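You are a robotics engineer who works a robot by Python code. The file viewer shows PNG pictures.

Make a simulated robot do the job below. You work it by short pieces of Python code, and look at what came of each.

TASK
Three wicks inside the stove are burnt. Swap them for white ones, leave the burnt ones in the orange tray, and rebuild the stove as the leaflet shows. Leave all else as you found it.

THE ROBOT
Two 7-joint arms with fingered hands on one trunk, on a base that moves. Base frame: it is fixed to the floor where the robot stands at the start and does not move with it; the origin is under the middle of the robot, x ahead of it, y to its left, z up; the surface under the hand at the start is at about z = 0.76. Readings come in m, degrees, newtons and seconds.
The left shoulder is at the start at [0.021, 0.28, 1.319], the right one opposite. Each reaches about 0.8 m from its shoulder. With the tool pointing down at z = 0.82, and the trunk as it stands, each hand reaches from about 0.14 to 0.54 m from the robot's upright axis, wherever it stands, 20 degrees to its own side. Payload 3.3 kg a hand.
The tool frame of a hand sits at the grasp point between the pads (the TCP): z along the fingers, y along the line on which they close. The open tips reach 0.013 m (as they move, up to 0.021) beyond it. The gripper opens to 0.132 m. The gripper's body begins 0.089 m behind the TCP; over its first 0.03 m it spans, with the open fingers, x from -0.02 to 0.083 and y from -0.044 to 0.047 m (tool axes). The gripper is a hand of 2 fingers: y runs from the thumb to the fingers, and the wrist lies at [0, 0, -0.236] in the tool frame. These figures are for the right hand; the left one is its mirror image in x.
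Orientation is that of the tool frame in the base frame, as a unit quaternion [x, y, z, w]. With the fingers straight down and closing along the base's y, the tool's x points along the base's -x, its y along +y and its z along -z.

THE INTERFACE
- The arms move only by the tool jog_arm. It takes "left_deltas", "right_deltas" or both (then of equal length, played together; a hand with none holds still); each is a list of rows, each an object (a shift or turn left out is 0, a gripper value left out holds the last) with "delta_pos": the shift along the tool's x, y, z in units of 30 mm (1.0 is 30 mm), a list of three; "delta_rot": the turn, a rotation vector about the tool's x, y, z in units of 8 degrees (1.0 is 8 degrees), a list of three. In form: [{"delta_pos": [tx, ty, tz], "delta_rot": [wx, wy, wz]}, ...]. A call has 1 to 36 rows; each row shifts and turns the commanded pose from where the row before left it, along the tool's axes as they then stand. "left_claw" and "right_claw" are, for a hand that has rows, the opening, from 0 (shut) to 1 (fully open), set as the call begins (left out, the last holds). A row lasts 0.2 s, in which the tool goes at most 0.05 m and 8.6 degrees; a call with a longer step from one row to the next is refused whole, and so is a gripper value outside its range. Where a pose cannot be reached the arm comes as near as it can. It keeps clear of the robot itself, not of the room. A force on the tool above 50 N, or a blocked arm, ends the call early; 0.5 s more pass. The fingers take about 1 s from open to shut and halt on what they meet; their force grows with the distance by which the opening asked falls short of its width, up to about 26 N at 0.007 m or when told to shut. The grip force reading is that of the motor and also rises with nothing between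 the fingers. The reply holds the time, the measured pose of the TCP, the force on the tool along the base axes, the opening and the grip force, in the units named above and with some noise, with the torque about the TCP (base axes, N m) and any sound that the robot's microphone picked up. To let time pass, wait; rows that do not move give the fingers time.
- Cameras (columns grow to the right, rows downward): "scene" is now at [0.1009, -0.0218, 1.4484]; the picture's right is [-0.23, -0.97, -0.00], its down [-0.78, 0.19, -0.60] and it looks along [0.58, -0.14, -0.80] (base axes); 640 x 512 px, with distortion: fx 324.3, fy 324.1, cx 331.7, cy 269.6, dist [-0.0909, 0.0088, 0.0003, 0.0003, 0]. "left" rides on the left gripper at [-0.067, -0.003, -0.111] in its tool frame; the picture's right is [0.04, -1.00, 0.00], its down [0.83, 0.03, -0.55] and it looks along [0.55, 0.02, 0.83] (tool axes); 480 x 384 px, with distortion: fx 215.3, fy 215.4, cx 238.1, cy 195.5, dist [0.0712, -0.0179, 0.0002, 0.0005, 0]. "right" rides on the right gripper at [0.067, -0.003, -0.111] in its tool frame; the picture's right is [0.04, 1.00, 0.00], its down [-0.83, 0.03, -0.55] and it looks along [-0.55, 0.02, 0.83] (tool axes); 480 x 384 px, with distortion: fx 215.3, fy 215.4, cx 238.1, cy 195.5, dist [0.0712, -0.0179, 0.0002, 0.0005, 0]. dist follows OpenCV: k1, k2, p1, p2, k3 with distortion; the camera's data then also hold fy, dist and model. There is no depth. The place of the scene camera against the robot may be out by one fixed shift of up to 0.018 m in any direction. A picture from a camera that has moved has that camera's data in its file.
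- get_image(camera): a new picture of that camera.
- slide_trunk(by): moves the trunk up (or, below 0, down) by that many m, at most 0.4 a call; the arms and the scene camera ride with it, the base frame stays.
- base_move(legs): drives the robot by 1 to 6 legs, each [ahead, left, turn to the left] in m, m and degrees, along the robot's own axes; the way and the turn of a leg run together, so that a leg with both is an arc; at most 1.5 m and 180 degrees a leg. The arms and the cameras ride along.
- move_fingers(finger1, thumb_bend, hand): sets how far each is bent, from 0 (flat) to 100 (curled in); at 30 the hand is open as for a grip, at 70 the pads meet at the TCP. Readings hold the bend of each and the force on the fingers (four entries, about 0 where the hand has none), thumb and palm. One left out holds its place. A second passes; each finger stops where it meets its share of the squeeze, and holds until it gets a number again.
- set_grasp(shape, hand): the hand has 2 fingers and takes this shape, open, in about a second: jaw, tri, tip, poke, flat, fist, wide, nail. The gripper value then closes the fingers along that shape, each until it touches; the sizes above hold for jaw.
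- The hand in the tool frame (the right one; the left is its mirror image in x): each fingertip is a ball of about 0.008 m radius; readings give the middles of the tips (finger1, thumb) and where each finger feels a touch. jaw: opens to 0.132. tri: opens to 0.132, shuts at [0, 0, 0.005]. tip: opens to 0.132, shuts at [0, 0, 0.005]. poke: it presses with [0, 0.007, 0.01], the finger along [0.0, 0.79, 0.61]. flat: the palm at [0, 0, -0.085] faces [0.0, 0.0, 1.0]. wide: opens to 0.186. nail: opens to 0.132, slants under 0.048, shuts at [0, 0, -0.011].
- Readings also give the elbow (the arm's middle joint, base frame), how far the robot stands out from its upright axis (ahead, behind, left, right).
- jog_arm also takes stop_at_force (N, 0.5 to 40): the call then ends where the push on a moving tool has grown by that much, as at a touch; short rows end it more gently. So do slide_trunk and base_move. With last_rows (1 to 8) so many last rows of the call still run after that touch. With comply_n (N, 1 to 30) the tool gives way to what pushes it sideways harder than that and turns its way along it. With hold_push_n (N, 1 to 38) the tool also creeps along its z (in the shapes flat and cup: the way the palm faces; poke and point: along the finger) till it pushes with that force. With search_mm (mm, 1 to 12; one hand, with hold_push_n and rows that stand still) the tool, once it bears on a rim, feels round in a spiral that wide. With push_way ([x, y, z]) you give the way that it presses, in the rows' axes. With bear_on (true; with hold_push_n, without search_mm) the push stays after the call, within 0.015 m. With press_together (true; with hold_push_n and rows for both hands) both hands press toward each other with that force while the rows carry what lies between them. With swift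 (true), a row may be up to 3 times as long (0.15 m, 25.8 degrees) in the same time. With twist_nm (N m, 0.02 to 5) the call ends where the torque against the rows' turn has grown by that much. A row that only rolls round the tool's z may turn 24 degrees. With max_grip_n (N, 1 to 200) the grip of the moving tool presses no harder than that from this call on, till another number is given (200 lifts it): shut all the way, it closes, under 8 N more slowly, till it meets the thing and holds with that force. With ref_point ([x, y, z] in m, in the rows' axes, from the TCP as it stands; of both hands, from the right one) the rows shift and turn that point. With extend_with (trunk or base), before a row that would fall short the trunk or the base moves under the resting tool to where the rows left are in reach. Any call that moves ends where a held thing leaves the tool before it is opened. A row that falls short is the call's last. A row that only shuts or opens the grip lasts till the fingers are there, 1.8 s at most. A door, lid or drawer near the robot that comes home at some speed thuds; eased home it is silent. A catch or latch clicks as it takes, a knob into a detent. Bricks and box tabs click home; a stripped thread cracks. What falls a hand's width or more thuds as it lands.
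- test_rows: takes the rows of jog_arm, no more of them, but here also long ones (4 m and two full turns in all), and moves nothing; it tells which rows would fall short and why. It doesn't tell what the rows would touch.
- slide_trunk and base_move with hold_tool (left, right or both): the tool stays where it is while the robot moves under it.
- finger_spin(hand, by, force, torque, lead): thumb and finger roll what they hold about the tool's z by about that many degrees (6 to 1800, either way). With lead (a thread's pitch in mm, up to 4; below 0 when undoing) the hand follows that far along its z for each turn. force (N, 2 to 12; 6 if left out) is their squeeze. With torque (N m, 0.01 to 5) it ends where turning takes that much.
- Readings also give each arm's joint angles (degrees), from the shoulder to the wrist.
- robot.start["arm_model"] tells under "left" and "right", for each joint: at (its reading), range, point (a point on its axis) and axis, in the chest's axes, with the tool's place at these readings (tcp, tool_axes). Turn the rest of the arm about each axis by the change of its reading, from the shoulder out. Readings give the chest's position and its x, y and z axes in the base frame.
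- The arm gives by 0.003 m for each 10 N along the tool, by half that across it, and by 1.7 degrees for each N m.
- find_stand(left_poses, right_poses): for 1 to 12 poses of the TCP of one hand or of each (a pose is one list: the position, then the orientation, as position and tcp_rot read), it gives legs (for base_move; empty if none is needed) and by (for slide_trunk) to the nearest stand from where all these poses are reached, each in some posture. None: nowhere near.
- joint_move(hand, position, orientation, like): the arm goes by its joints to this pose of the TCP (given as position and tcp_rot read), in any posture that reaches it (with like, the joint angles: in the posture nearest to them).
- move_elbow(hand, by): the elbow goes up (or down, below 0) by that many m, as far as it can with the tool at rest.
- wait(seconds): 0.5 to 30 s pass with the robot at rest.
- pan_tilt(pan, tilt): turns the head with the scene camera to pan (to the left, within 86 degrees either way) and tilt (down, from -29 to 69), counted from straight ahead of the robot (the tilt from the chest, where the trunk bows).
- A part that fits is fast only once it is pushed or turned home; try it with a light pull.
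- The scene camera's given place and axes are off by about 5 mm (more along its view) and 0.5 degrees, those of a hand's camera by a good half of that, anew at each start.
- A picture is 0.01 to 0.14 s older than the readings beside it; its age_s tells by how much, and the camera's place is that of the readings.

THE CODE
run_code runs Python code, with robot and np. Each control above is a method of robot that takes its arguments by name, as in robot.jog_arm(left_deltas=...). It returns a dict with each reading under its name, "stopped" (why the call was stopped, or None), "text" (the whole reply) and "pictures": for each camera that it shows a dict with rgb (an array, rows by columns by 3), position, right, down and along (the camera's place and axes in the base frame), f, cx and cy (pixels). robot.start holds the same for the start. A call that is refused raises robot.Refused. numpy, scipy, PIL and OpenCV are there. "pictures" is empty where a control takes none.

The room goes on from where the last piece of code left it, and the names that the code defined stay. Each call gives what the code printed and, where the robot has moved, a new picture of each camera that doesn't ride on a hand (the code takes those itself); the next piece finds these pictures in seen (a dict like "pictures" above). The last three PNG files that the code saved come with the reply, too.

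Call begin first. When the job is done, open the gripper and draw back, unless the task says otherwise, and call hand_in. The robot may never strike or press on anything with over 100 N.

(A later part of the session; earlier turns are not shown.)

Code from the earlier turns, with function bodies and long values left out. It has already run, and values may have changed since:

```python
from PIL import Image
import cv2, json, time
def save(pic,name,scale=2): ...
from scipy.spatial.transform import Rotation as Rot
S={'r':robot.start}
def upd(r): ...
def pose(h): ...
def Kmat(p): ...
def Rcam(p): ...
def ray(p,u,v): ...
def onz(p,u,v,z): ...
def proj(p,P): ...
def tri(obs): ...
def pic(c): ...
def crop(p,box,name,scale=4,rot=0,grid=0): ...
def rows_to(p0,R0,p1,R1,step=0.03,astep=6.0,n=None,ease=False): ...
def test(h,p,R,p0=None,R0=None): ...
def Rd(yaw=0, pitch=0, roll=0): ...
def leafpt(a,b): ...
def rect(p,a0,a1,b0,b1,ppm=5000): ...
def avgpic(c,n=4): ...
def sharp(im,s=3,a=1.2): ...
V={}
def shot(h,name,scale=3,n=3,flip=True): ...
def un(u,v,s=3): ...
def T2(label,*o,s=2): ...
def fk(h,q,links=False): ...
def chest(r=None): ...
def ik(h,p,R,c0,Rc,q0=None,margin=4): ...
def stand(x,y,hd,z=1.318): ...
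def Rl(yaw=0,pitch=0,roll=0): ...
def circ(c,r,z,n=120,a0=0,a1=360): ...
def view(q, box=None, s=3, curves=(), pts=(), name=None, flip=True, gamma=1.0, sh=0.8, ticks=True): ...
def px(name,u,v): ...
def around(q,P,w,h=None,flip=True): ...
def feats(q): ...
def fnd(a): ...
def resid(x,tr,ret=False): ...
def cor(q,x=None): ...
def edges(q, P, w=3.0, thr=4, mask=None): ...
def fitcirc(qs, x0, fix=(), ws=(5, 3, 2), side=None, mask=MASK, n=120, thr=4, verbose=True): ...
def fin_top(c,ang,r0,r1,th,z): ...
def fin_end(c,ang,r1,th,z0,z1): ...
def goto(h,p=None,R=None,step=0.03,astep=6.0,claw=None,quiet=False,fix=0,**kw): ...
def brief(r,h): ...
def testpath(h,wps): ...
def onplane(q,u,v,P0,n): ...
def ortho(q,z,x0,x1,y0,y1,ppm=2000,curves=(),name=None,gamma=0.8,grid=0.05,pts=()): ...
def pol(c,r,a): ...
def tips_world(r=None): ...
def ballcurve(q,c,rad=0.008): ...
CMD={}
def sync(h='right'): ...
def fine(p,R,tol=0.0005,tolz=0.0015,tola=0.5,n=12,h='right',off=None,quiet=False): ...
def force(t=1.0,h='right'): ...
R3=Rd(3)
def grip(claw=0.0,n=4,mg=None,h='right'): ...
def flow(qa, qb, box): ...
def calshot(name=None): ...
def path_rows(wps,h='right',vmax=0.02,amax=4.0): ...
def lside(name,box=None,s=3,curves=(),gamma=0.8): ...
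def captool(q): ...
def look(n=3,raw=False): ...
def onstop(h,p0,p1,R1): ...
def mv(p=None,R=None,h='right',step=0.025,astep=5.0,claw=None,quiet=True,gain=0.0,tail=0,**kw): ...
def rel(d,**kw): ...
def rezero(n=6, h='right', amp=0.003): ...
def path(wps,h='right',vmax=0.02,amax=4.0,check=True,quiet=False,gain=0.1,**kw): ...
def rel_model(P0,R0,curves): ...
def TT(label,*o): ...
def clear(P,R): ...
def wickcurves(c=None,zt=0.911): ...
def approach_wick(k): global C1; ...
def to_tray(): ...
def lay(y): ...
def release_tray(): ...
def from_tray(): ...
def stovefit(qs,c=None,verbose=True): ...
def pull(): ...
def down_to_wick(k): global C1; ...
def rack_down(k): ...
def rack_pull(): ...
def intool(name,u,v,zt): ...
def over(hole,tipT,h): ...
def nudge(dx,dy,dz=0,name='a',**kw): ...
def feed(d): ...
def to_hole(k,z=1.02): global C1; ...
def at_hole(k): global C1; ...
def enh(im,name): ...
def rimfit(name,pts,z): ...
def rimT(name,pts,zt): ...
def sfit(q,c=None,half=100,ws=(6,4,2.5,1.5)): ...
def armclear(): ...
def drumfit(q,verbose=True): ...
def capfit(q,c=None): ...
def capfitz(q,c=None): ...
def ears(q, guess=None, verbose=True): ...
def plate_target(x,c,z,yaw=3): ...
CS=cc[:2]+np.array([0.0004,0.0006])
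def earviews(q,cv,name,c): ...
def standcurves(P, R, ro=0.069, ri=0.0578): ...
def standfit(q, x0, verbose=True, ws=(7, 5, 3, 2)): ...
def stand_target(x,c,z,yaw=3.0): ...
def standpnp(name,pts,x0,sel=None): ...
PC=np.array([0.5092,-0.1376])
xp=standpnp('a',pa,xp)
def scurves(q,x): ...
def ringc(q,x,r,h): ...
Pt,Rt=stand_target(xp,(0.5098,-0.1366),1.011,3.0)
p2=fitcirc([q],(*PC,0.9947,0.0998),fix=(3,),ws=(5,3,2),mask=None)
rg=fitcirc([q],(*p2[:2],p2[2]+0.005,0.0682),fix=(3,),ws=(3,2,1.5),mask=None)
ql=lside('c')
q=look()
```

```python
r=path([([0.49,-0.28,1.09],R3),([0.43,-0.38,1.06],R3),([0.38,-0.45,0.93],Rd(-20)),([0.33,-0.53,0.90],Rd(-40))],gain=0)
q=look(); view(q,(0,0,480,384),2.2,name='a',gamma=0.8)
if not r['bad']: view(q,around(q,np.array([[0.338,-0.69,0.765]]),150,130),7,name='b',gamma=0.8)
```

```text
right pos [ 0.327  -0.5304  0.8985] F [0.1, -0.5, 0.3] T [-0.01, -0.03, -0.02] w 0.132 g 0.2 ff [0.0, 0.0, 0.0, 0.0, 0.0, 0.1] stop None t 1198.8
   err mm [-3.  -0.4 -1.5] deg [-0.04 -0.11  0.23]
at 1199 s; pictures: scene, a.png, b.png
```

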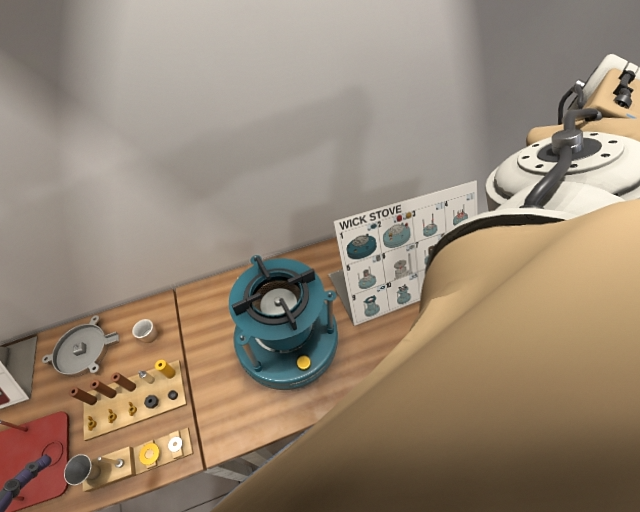

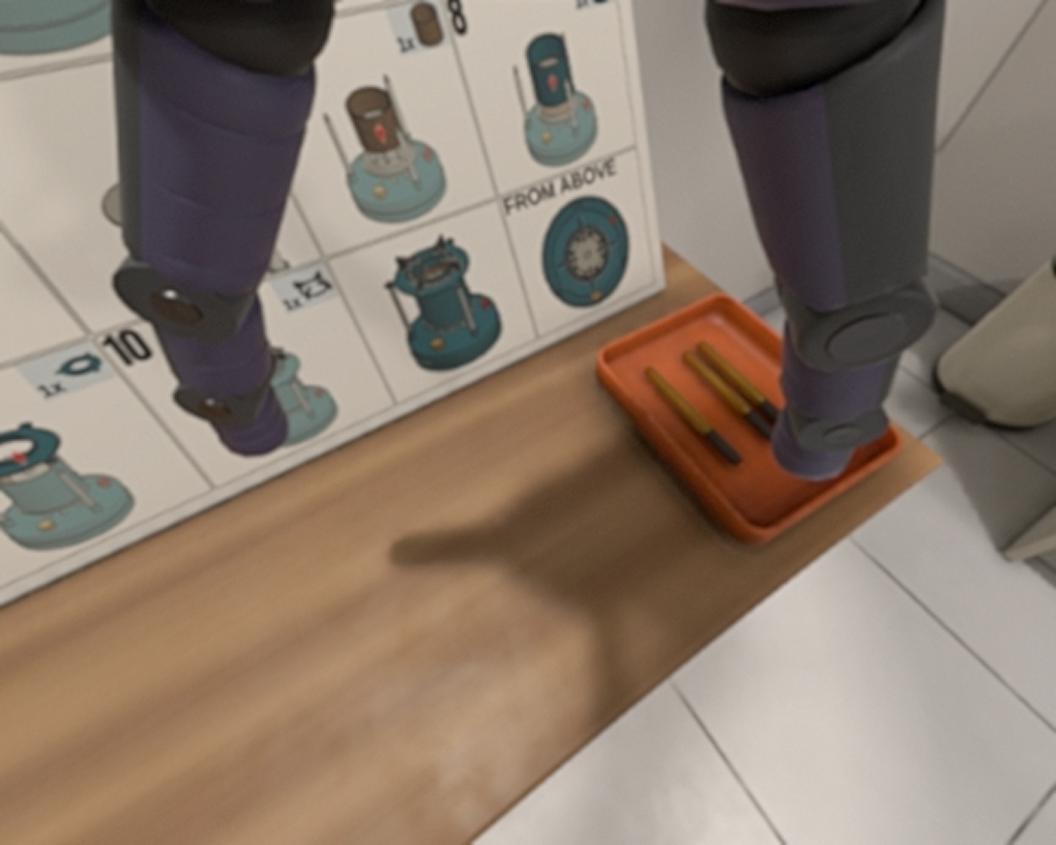

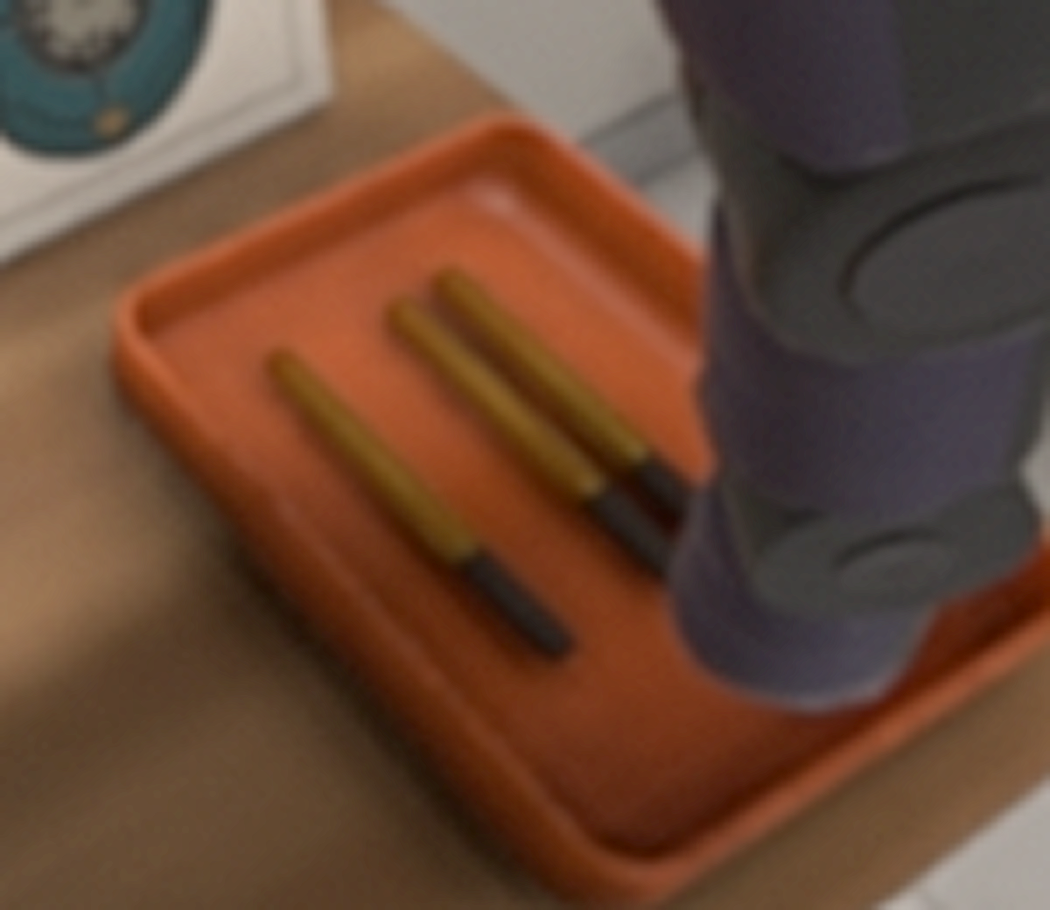

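```python
view(q,(225,65,305,150),11,name='b',gamma=0.8)
for p in ([0.29,-0.54,0.95],[0.30,-0.54,0.93]):
    r=path([(p,Rd(-40))],gain=0)
    if not r['bad']: break
s0=robot.start['pictures']['scene']; s1=avgpic('scene',2)
def topdown(q,z=0.77):
    xs=np.linspace(0.82,0.22,400); ys=np.linspace(0.75,-0.45,800); X,Y=np.meshgrid(xs,ys,indexing='ij')
    uv=proj(q,np.c_[X.ravel(),Y.ravel(),np.full(X.size,z)]).reshape(400,800,2).astype(np.float32)
    return cv2.remap(np.ascontiguousarray(q['rgb']).astype(np.uint8),uv[...,0],uv[...,1],cv2.INTER_CUBIC)
Image.fromarray(np.vstack([topdown(s0),topdown(s1)])).resize((1100,1100)).save('a.png')
print(S['r']['right_gripper_width'],S['r']['left_gripper_width'],S['r']['left_position'])
```

```text
right pos [ 0.2873 -0.5392  0.9477] F [-0.2, -0.2, 0.0] T [0.02, 0.0, 0.01] w 0.132 g 0.0 ff [0.0, 0.0, 0.0, 0.0, 0.0, 0.1] stop None t 1201.0
   err mm [-2.7  0.8 -2.3] deg [-0.04 -0.11  0.23]
0.132 0.1319 [0.2985, 0.2706, 1.0414]
at 1201 s; pictures: scene, b.png, a.png
```

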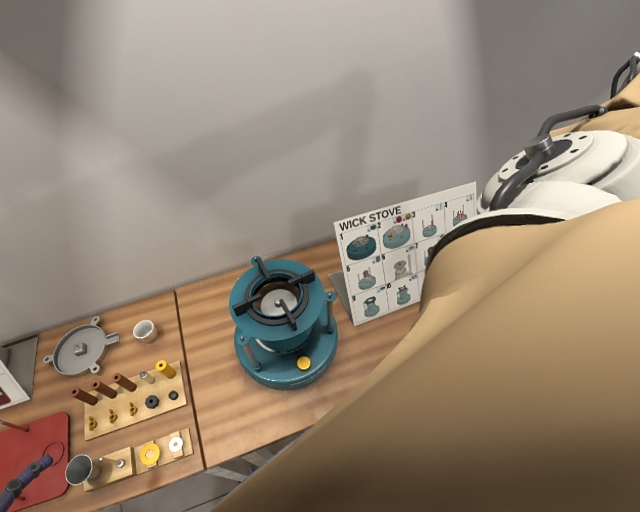

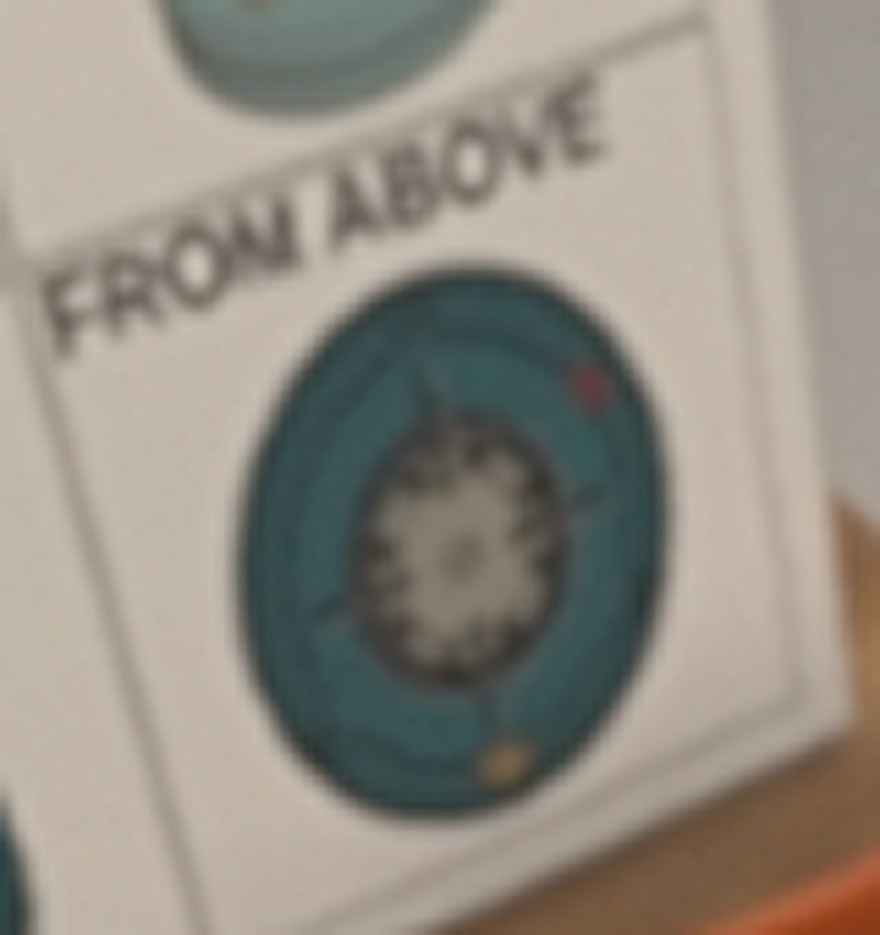

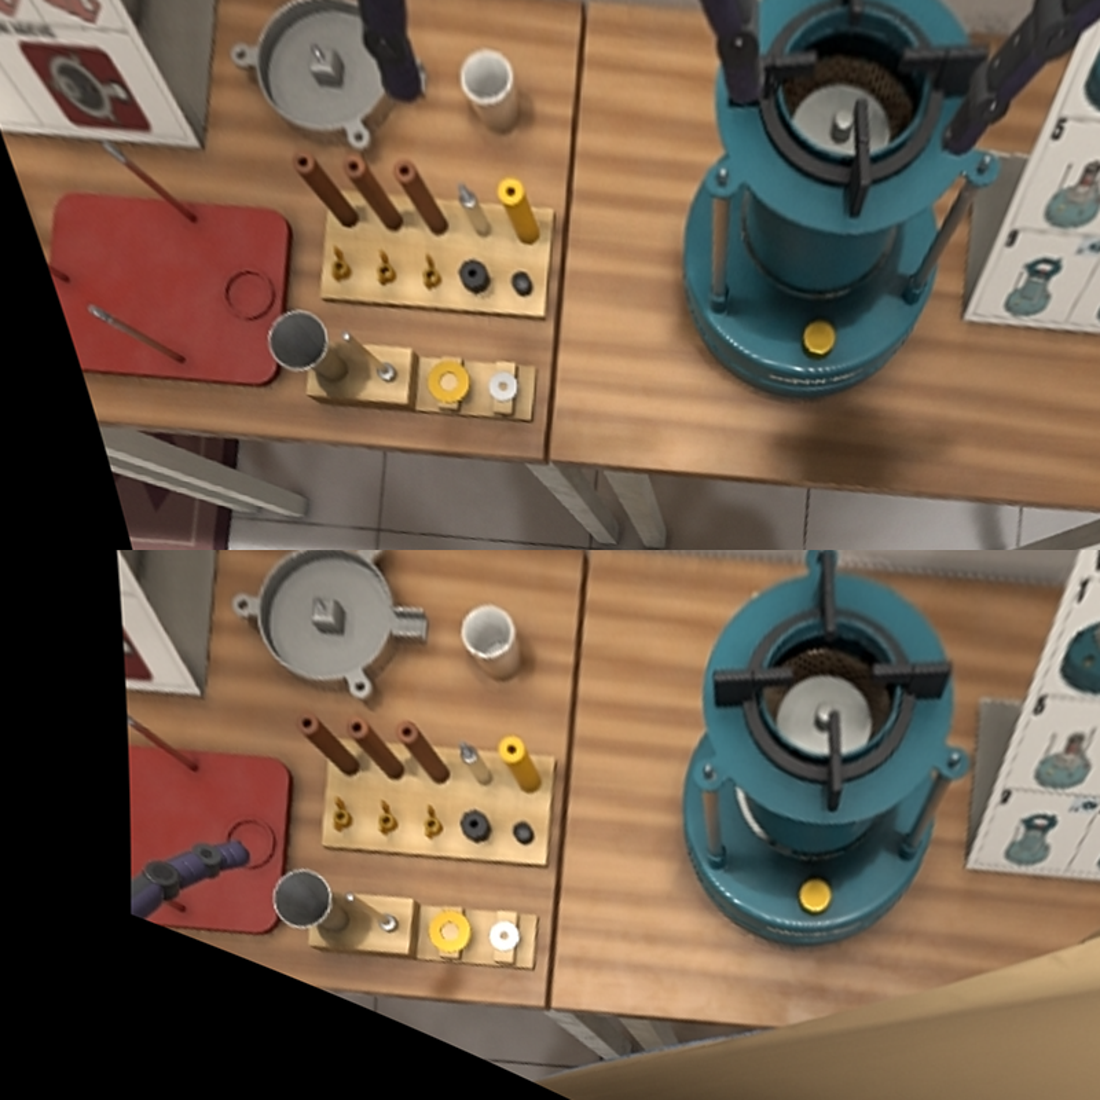

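Request:
hand_in()

```text
Handed in.
```

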